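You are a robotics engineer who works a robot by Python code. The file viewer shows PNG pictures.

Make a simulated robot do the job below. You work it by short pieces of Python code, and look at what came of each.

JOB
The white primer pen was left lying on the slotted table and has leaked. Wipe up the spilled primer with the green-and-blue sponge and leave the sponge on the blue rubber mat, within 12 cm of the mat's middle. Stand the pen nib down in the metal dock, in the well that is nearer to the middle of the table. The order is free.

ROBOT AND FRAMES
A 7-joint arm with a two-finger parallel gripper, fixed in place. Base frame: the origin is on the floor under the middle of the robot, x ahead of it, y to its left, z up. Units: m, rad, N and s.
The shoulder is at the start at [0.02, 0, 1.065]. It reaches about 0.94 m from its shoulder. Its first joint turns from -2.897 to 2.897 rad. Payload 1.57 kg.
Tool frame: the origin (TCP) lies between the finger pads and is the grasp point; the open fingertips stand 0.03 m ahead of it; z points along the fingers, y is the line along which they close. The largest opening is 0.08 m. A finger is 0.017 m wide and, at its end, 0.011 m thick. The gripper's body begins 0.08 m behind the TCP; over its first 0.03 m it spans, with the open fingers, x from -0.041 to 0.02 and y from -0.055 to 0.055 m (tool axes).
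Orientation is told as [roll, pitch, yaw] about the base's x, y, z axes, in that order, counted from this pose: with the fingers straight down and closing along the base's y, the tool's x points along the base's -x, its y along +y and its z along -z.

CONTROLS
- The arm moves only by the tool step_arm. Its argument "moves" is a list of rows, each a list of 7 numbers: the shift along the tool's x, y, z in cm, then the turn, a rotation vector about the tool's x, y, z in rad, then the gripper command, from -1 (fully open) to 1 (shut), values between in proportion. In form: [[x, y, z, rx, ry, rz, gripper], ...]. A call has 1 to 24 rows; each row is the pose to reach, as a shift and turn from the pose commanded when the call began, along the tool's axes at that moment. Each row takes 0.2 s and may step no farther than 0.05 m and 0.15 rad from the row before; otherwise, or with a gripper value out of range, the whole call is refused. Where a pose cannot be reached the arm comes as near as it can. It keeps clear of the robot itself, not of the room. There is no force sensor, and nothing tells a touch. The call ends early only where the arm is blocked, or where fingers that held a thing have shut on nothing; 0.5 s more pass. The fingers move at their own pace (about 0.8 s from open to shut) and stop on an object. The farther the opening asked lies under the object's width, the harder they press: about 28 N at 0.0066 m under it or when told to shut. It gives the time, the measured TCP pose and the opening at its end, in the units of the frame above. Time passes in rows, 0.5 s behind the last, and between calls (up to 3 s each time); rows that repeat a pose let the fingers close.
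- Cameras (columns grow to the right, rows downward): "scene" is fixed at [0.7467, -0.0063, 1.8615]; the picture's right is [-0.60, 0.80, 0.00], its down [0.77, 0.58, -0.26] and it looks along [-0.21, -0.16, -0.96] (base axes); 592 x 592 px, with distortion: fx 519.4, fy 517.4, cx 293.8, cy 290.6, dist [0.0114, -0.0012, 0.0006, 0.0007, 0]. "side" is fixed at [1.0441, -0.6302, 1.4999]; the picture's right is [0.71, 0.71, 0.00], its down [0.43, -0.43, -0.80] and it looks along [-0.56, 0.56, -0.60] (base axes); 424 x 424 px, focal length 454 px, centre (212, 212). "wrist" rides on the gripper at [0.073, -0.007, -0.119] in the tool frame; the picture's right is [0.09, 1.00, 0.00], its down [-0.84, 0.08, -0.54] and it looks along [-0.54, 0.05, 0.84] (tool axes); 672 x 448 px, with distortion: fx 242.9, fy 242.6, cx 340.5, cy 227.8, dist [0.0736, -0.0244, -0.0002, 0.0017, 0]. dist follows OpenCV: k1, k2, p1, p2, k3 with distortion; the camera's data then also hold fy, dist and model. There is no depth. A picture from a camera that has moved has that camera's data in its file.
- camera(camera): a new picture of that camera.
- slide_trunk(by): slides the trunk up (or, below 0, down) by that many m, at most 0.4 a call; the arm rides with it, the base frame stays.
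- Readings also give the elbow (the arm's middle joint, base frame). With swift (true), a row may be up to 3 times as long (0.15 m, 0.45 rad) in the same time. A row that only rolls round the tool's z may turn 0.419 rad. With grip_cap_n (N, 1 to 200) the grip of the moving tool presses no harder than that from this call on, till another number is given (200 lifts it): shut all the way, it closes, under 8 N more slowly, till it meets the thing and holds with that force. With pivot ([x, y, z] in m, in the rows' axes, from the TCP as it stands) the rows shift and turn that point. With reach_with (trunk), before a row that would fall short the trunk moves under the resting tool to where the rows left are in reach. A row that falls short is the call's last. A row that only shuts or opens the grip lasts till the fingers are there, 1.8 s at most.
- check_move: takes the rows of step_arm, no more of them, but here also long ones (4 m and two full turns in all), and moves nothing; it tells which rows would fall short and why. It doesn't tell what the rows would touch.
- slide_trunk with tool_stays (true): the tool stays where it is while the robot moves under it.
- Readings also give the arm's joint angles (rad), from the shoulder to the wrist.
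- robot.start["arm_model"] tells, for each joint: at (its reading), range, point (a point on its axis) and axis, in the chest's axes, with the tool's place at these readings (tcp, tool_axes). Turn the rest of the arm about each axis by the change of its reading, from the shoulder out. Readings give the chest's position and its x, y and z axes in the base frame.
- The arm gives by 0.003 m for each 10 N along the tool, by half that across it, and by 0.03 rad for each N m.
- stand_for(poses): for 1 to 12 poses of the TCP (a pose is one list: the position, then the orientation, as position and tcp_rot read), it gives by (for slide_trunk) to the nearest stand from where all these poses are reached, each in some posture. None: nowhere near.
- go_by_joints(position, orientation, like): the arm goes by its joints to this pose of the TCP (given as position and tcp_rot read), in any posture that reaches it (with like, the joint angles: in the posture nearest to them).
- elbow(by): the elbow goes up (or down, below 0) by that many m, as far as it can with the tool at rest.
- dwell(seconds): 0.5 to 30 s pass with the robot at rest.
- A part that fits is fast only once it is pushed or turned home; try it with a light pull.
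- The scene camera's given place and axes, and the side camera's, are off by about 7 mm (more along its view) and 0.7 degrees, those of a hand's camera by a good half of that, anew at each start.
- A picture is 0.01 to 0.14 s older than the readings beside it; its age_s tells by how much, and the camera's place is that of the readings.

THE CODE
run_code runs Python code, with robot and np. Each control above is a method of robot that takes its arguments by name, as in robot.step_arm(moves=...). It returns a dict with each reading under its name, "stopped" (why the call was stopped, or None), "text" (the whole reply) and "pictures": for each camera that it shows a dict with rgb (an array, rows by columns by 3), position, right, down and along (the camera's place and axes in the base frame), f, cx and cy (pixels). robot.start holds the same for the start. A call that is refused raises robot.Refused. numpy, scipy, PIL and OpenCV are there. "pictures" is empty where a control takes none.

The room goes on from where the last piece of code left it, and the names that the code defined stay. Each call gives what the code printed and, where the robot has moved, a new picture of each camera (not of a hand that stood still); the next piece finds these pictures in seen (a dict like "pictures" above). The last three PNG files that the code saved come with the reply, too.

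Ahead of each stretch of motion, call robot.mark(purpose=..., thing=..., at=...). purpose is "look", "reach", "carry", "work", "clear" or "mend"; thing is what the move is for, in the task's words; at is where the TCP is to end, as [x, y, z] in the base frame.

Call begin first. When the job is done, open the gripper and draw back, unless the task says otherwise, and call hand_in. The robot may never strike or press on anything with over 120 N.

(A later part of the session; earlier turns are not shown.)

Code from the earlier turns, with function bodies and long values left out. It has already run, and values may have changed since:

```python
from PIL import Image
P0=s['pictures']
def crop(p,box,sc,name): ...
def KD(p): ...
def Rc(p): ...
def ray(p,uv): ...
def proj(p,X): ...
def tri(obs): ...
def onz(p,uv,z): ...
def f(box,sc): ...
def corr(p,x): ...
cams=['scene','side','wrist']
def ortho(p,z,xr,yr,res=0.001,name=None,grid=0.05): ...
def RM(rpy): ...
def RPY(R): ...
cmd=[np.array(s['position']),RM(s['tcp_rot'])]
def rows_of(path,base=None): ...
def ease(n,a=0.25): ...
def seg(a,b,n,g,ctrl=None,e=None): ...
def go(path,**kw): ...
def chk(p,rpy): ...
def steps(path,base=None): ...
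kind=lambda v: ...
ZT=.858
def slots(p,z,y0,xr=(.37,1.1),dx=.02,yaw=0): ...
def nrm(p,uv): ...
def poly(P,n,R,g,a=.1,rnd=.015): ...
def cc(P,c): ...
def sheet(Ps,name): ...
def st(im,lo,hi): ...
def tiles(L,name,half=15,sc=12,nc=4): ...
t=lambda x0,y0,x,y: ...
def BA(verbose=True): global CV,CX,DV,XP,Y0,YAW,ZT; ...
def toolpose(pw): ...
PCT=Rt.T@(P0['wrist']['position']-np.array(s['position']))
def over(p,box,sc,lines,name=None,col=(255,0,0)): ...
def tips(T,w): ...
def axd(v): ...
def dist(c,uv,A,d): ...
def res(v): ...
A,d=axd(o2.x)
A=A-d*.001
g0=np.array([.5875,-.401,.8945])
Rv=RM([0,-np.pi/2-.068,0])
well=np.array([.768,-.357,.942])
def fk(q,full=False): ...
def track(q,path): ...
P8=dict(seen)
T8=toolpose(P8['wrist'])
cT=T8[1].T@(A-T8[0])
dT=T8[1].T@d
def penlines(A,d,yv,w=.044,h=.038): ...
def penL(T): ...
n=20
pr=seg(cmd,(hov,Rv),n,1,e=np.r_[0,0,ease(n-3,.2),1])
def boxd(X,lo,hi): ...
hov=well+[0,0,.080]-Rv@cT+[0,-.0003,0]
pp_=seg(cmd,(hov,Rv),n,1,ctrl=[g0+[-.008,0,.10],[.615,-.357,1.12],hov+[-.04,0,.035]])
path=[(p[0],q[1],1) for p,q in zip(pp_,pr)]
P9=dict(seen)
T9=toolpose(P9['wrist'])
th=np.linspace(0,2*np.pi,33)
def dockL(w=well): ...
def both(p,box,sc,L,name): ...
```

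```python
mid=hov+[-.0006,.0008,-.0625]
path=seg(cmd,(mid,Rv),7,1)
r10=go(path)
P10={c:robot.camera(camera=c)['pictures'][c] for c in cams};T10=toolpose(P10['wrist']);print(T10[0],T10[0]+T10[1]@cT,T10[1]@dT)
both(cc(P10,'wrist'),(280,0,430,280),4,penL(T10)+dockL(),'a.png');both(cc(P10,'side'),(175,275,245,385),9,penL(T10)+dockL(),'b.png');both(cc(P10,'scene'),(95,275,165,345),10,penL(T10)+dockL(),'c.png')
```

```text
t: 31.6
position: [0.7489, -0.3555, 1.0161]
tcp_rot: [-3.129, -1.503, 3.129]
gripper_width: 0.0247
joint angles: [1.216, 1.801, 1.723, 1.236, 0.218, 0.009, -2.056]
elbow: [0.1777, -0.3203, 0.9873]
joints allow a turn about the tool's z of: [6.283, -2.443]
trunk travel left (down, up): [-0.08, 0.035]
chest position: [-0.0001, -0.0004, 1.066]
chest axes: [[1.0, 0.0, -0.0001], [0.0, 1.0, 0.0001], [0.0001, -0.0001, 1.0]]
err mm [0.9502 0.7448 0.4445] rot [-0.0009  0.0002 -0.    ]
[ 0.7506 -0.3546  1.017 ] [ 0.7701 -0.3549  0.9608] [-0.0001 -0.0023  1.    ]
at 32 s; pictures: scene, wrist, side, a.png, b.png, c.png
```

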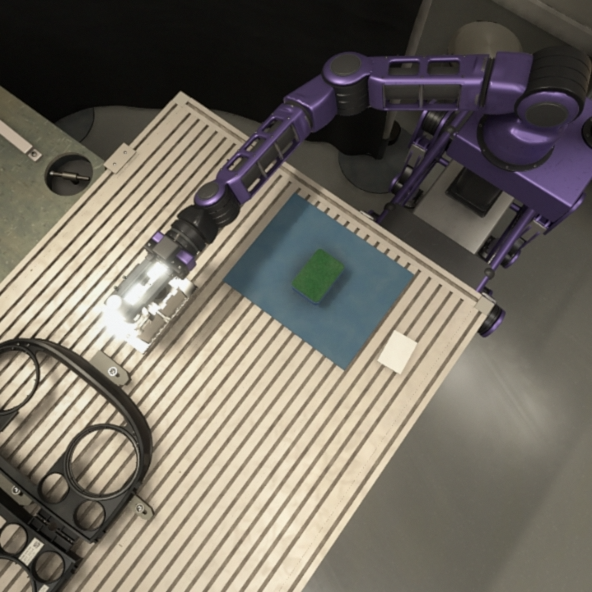

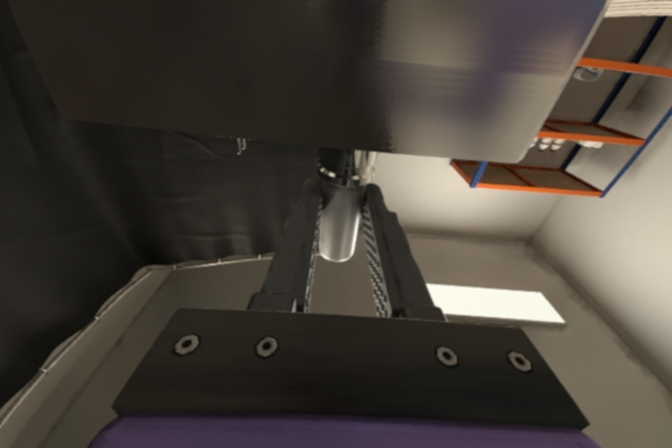

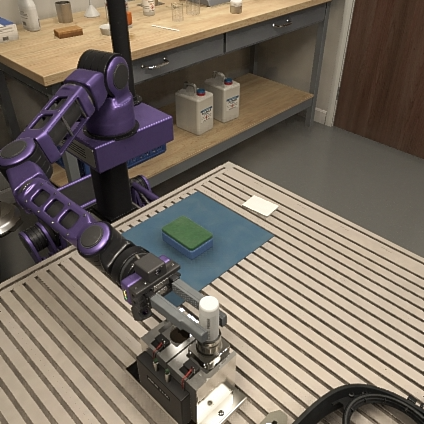

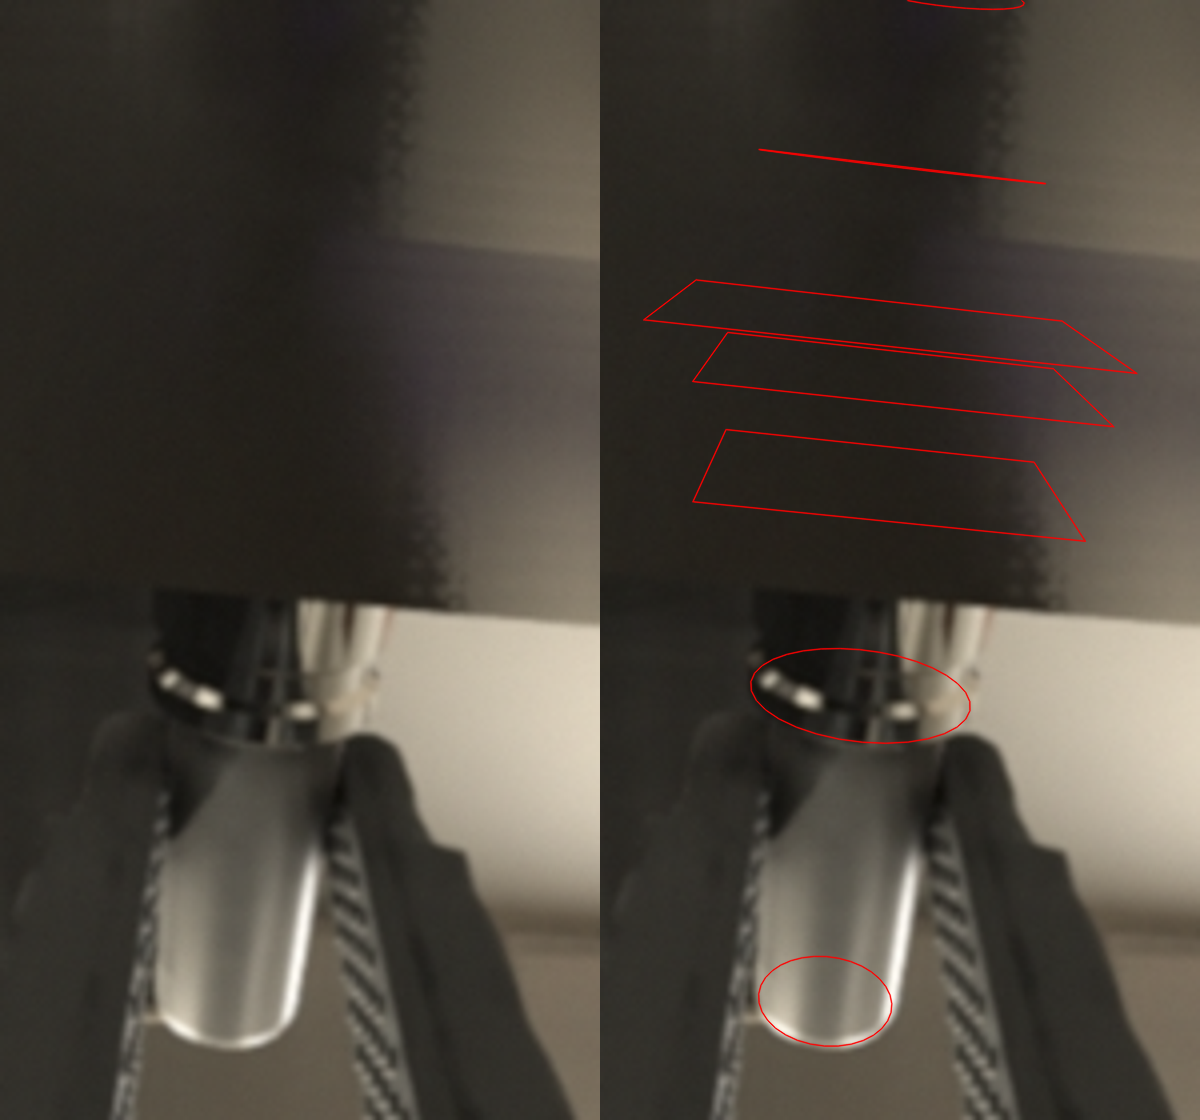

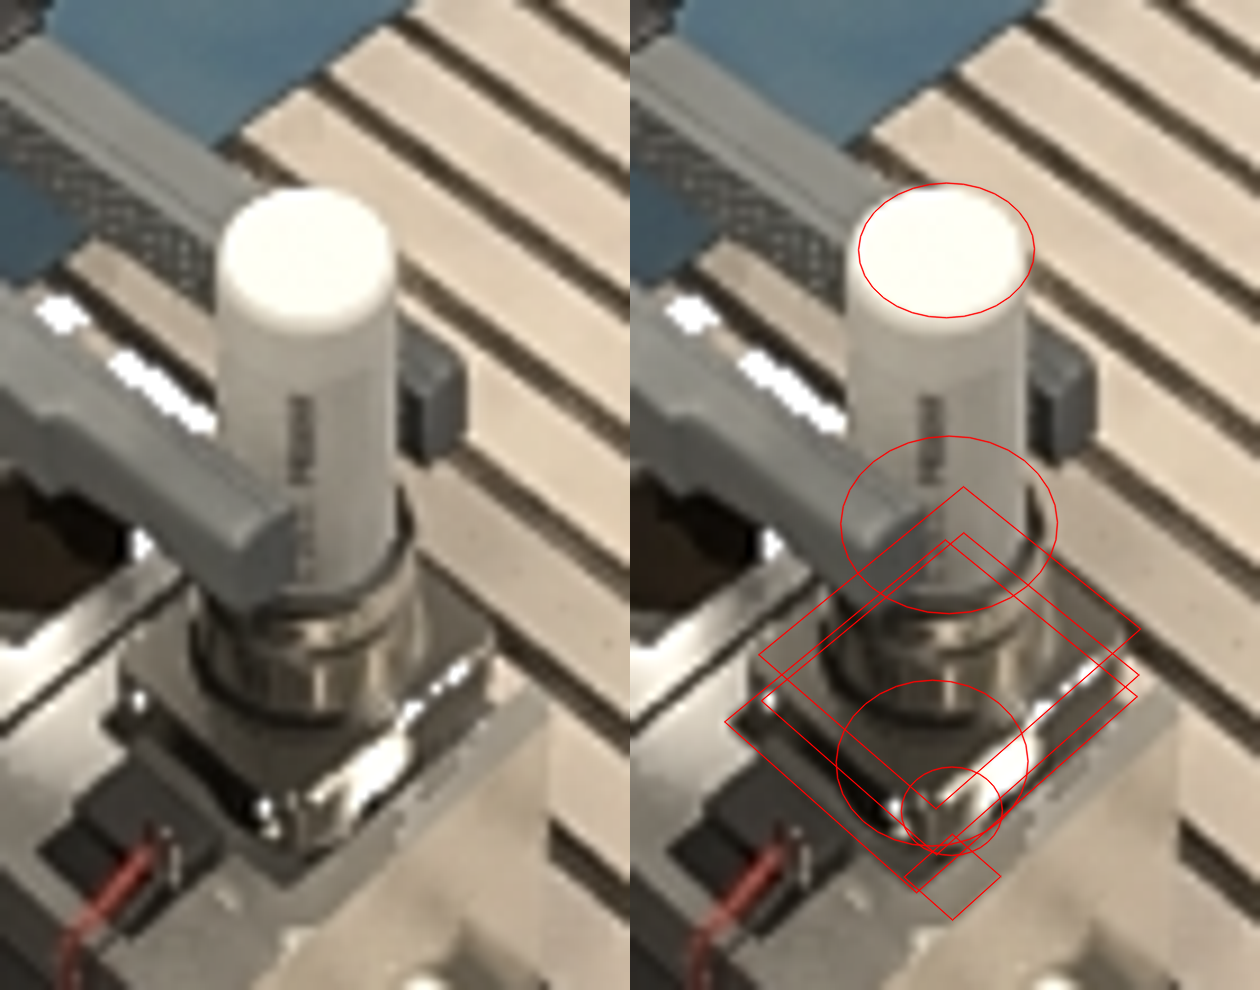

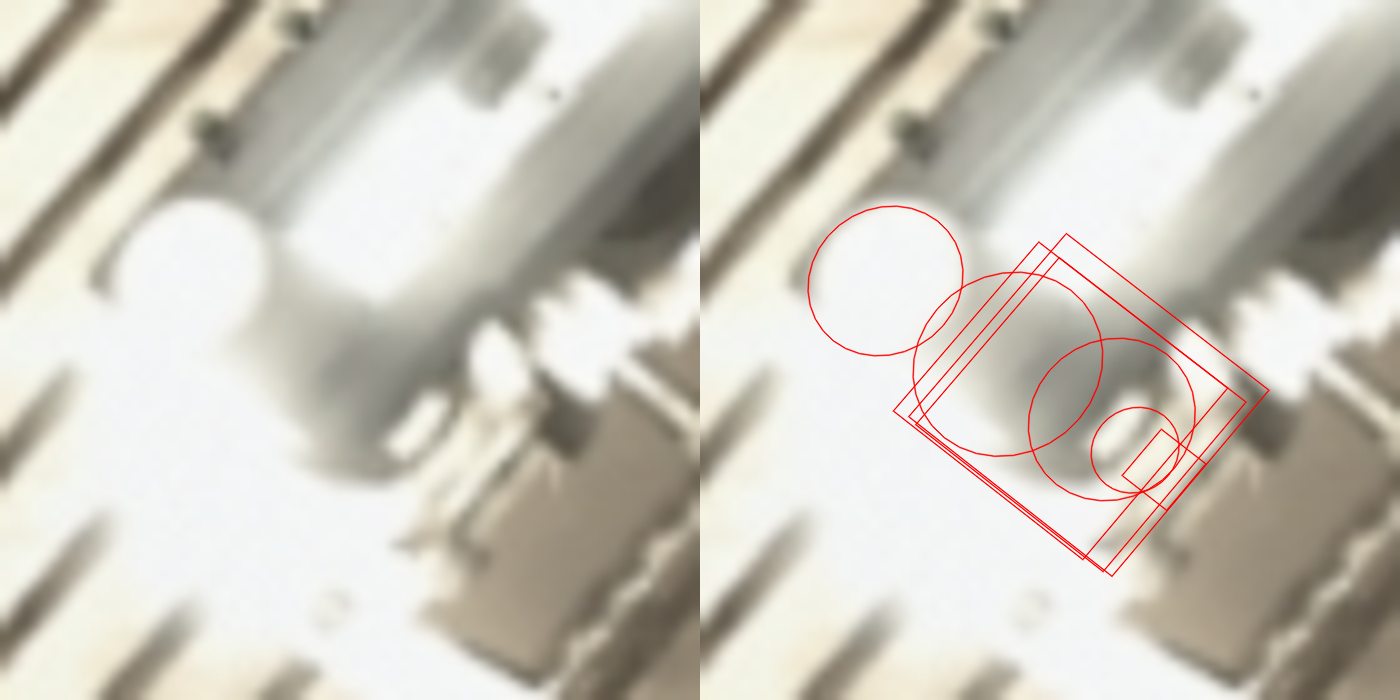

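```python
seat=mid+[-.0007,-.0009,-.0185]
path=seg(cmd,(seat,Rv),5,1,ctrl=[mid+[-.0009,-.0012,-.004]])
r11=go(path)
P11={c:robot.camera(camera=c)['pictures'][c] for c in cams};T11=(np.array(r11['position']),RM(r11['tcp_rot']));print(T11[0]+T11[1]@cT,T11[1]@dT)
LS=penlines(well,np.array([0,0,1.]),np.array([0,1.,0]))
both(cc(P11,'wrist'),(280,120,430,280),4,penL(toolpose(P11['wrist'])),'a.png');both(cc(P11,'side'),(175,285,245,385),9,LS,'b.png');both(cc(P11,'scene'),(95,275,165,345),10,LS,'c.png')
```

```text
t: 32.8
position: [0.7484, -0.3559, 0.9998]
tcp_rot: [-3.092, -1.499, 3.094]
gripper_width: 0.0247
joint angles: [1.215, 1.843, 1.738, 1.223, 0.188, 0.028, -2.073]
elbow: [0.1722, -0.3172, 0.9722]
joints allow a turn about the tool's z of: [6.109, -2.443]
trunk travel left (down, up): [-0.08, 0.035]
chest position: [-0.0005, -0.0003, 1.0661]
chest axes: [[1.0, 0.0, 0.0004], [0.0, 1.0, -0.0001], [-0.0004, 0.0001, 1.0]]
err mm [1.1502 1.2448 2.6445] rot [-0.0036 -0.0037  0.0019]
[ 0.7681 -0.3563  0.9437] [-0.0036  0.0001  1.    ]
at 33 s; pictures: scene, wrist, side, a.png, b.png, c.png
```

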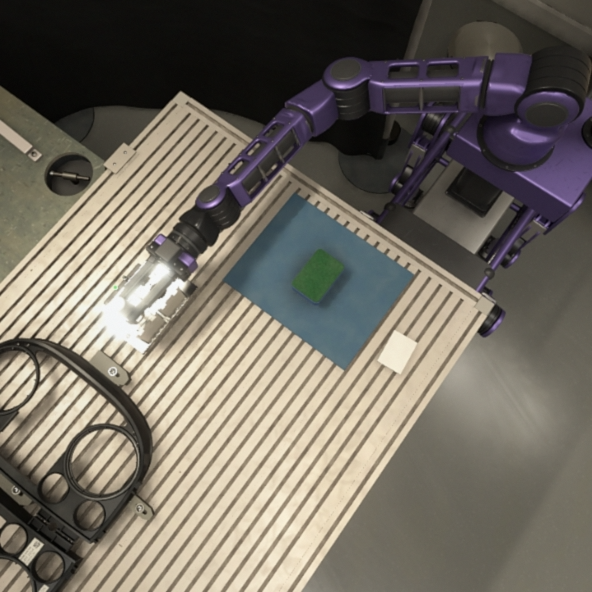

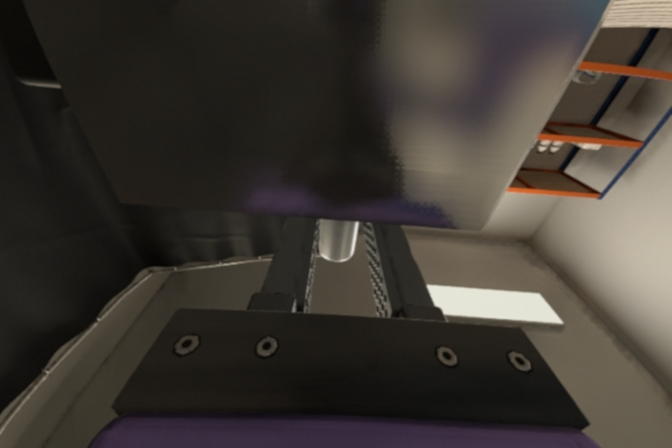

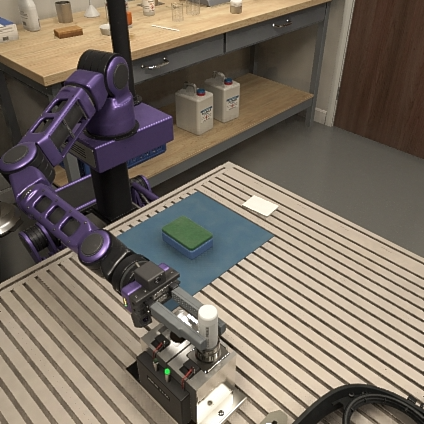

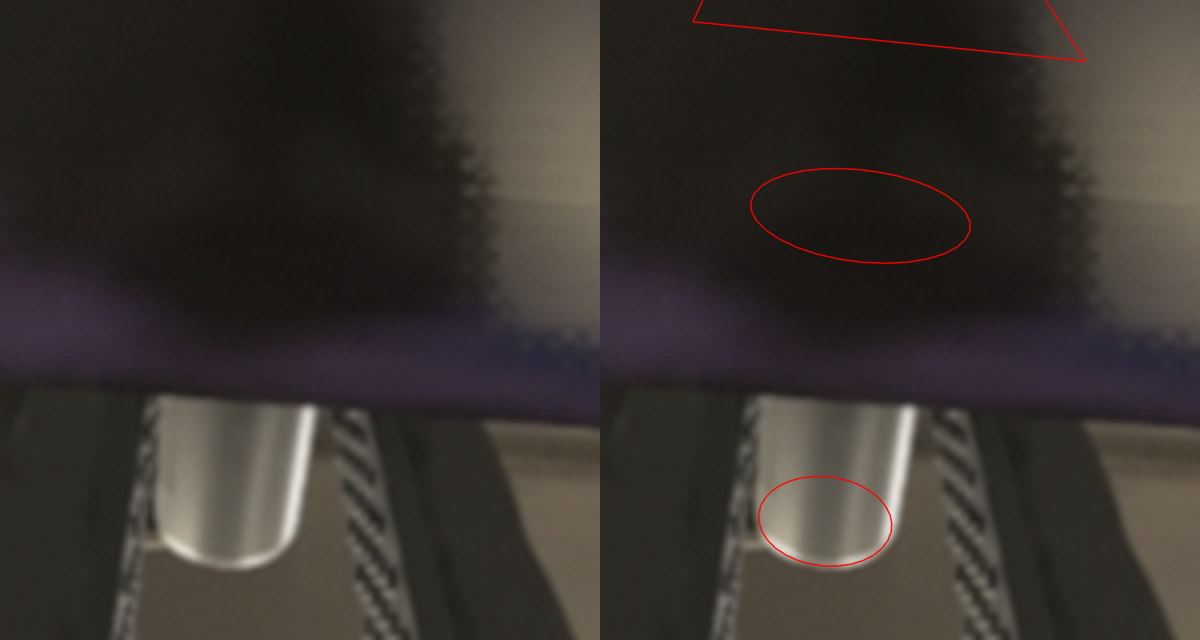

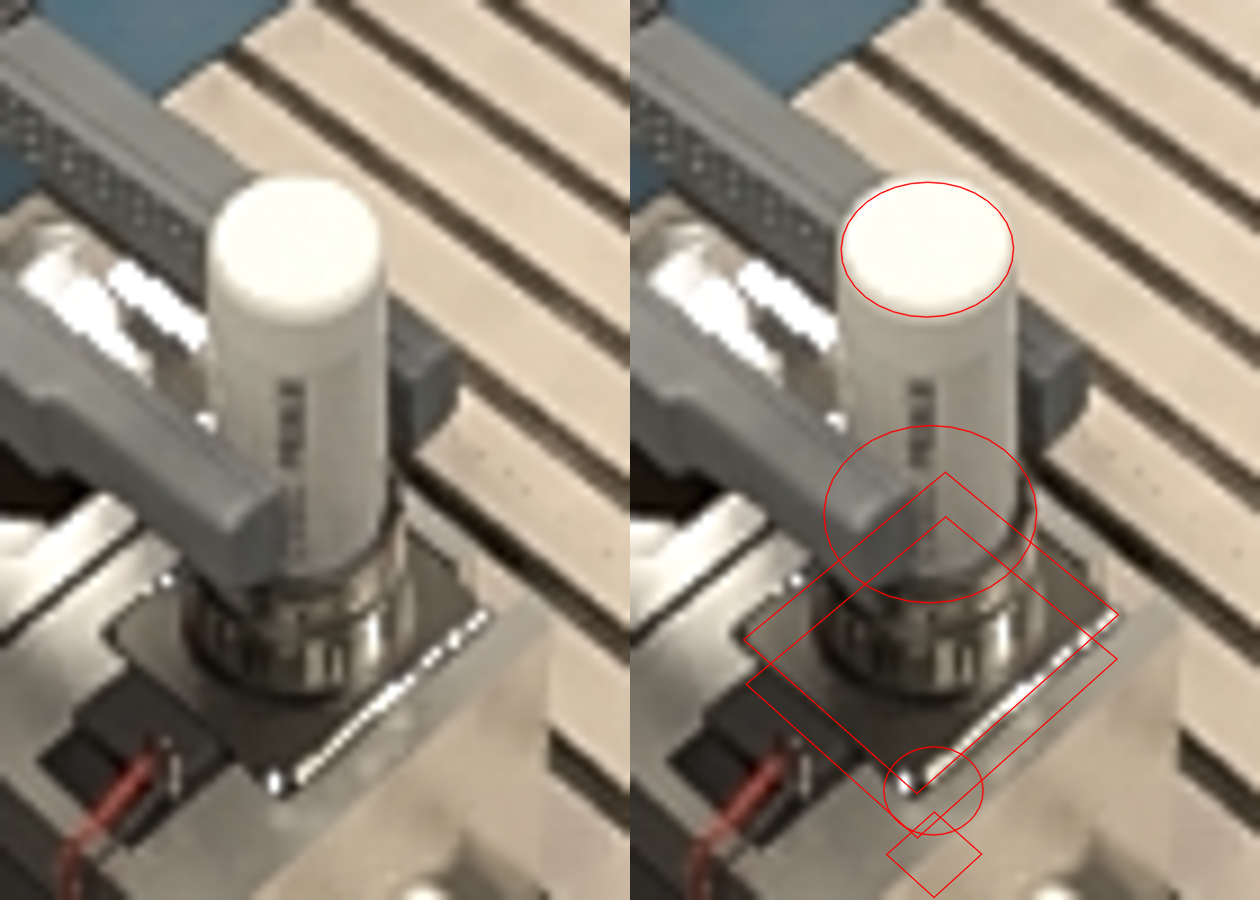

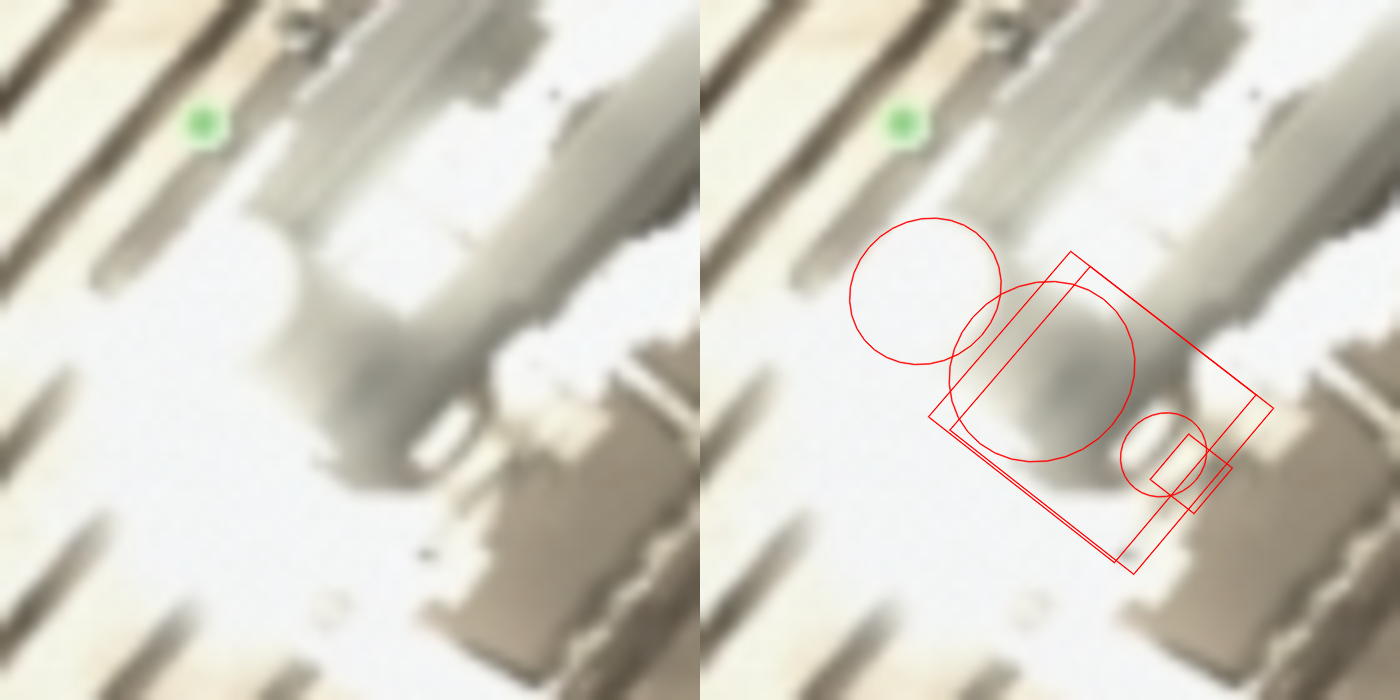

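```python
end=np.array([.655,-.357,1.075])
robot.mark(purpose='clear',thing='white primer pen',at=end.tolist())
back=seg(cmd,(end,Rv),8,-.2,ctrl=[seat+[-.04,0,.018]])
path=[(seat,Rv,-.2)]+[(p,R,-.2 if i<3 else -1) for i,(p,R,_) in enumerate(back)]
print(robot.check_move(moves=rows_of(path))['text'])
r12=go(path)
P12={c:robot.camera(camera=c)['pictures'][c] for c in cams}
both(cc(P12,'side'),(140,285,245,400),6,LS,'a.png')
Image.fromarray(np.hstack([ortho(cc(P,'scene'),.861,(.3,1.0),(-.55,.2),.0011,None,None) for P in(P0,P12)])).save('b.png')
sheet([P0,P12],'c.png')
im=np.asarray(P12['scene']['rgb']).astype(int);m=(im[...,1]>im[...,0]+20)&(im[...,1]>im[...,2]+20);m[:,:250]=0
v_,u_=np.nonzero(m);c_=onz(cc(P12,'scene'),np.array([u_.mean(),v_.mean()]),.891);mc=np.mean([XP['m%d'%i] for i in(1,2,3,4)],0);print(c_,mc,np.linalg.norm((c_-mc)[:2]))
```

```text
every row is in reach
t: 35.2
position: [0.6552, -0.3576, 1.0766]
tcp_rot: [3.104, -1.501, -3.107]
gripper_width: 0.0795
joint angles: [1.499, 1.703, 1.689, 1.607, 0.377, -0.108, -2.084]
elbow: [0.0806, -0.3534, 1.0221]
joints allow a turn about the tool's z of: [6.283, -3.316]
trunk travel left (down, up): [-0.08, 0.035]
chest position: [-0.0002, -0.0004, 1.0663]
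chest axes: [[1.0, 0.0, 0.0], [0.0, 1.0, 0.0], [0.0, 0.0, 1.0]]
err mm [ 0.2 -0.6  1.6] rot [ 0.0026 -0.0018 -0.0029]
[ 0.4952 -0.1487  0.891 ] [ 0.4905 -0.1499  0.8618] 0.004936436771823428
at 35 s; pictures: scene, wrist, side, a.png, b.png, c.png
```

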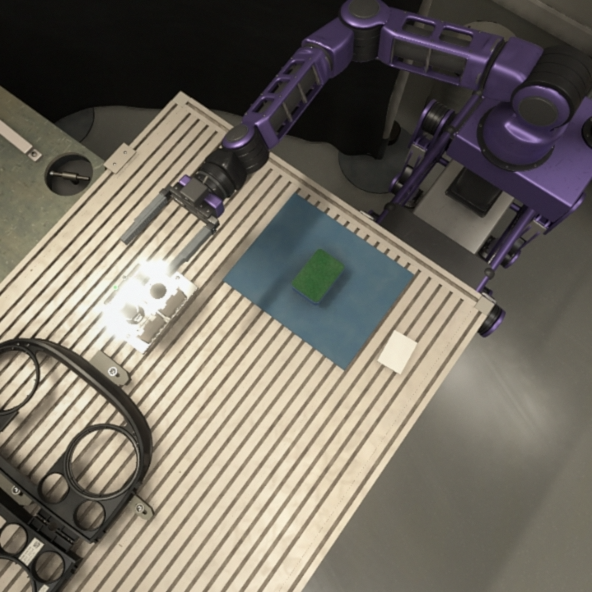

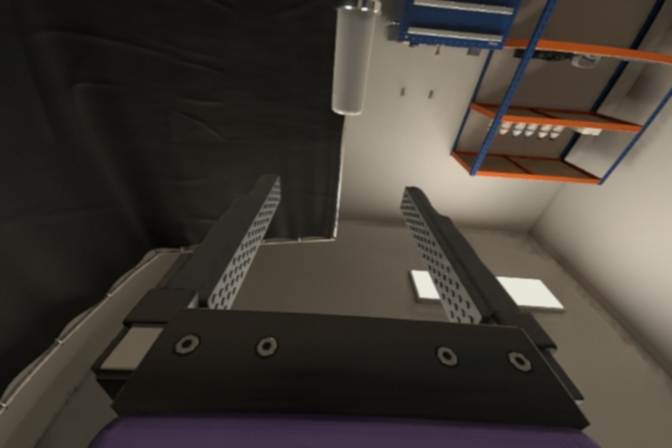

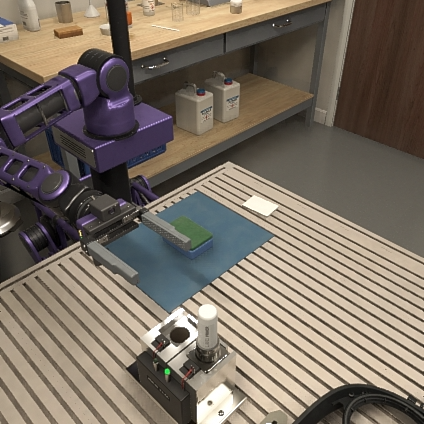

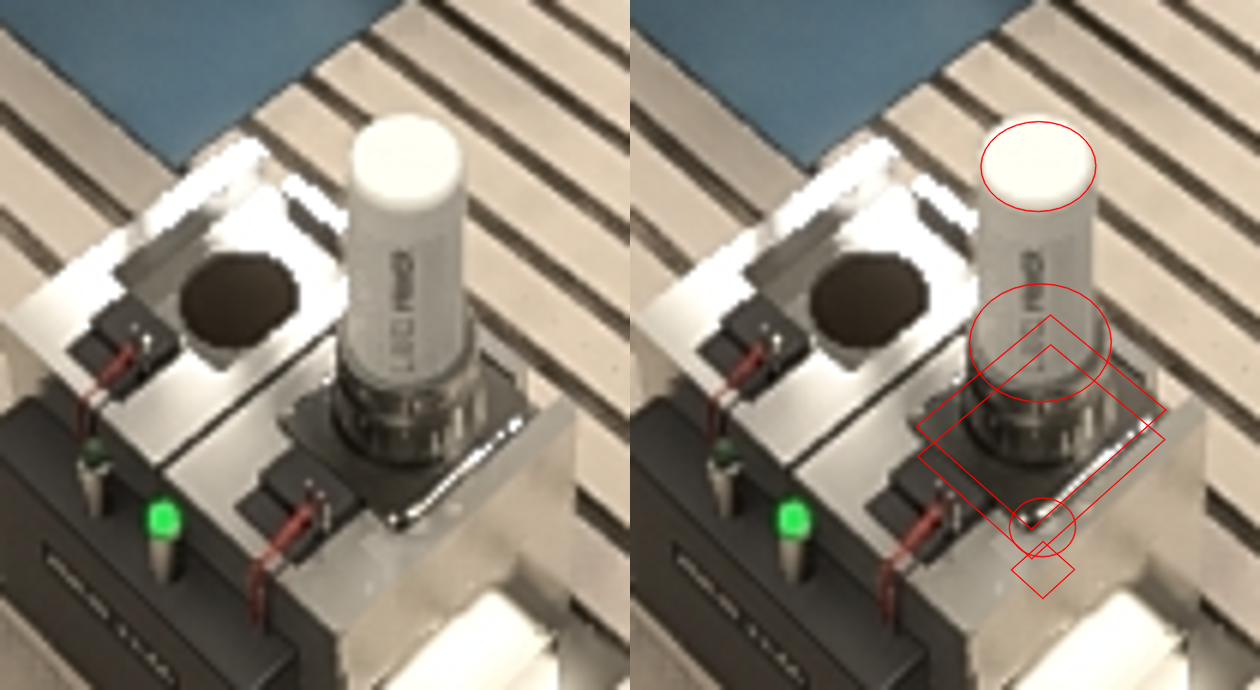

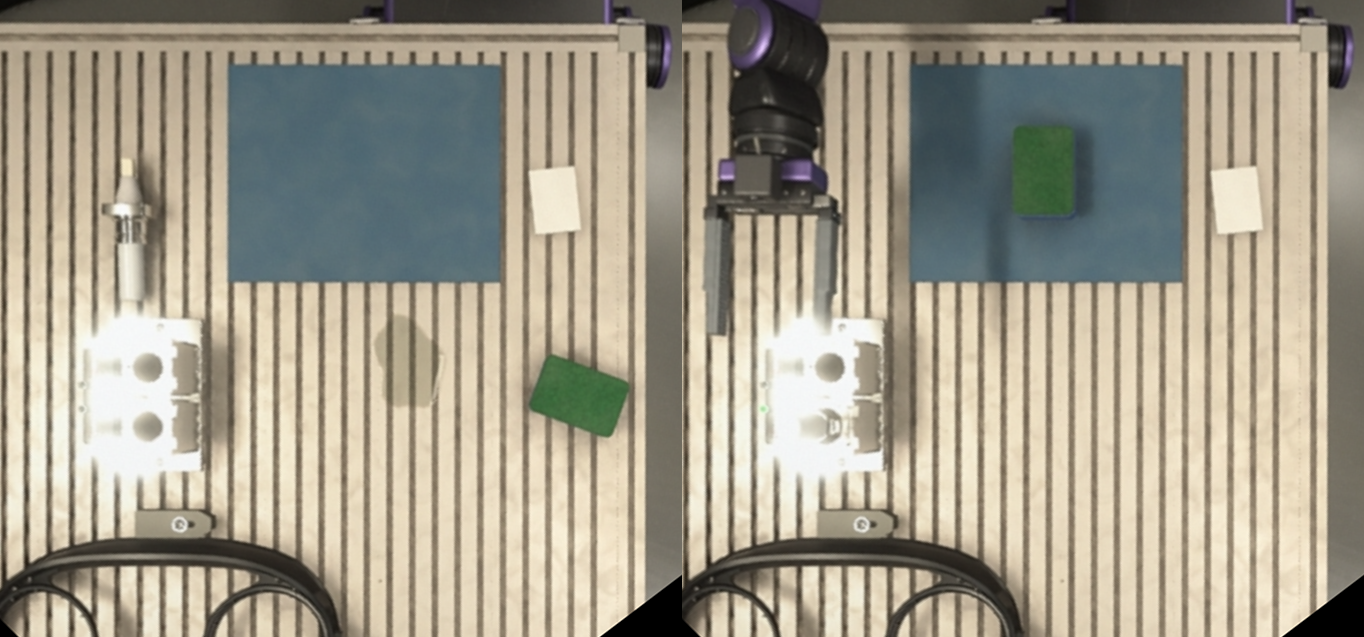

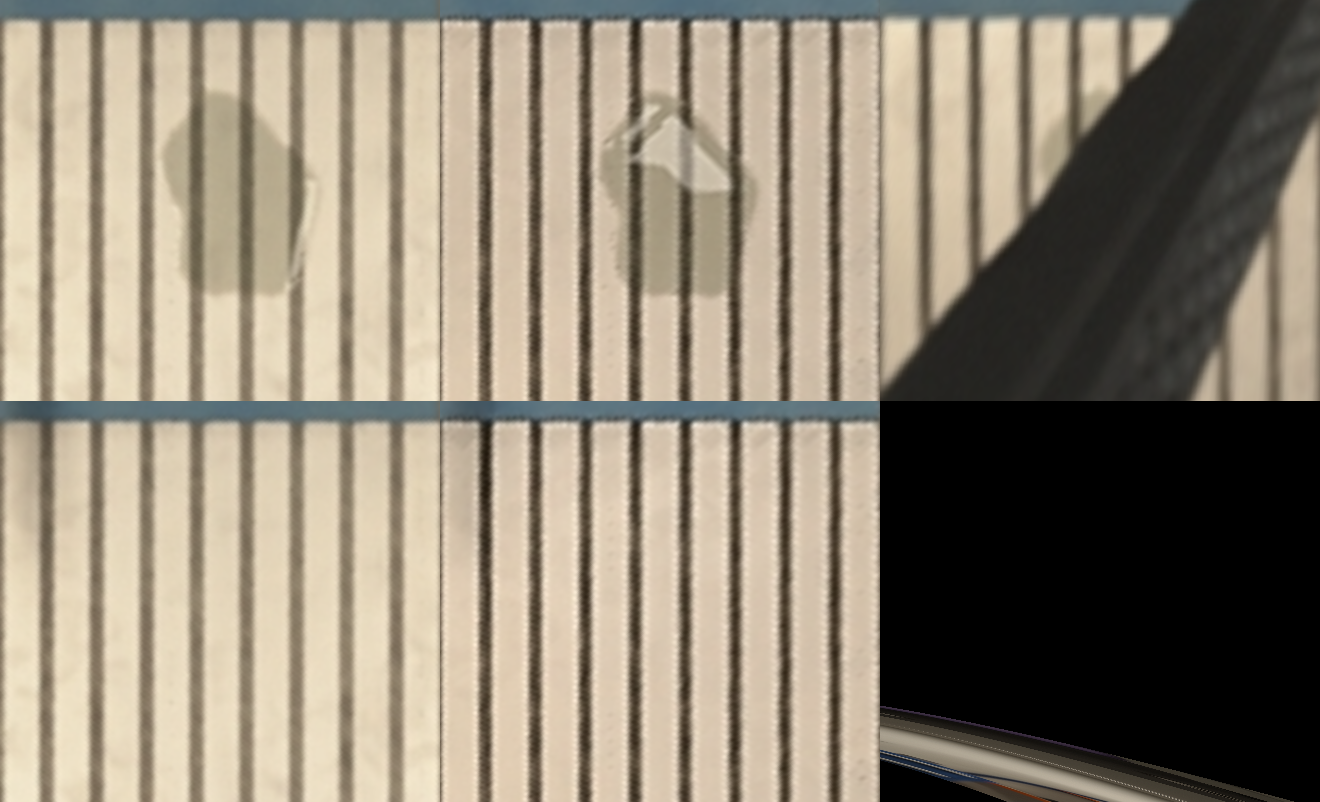

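Request:
hand_in()

```text
Handed in.
```

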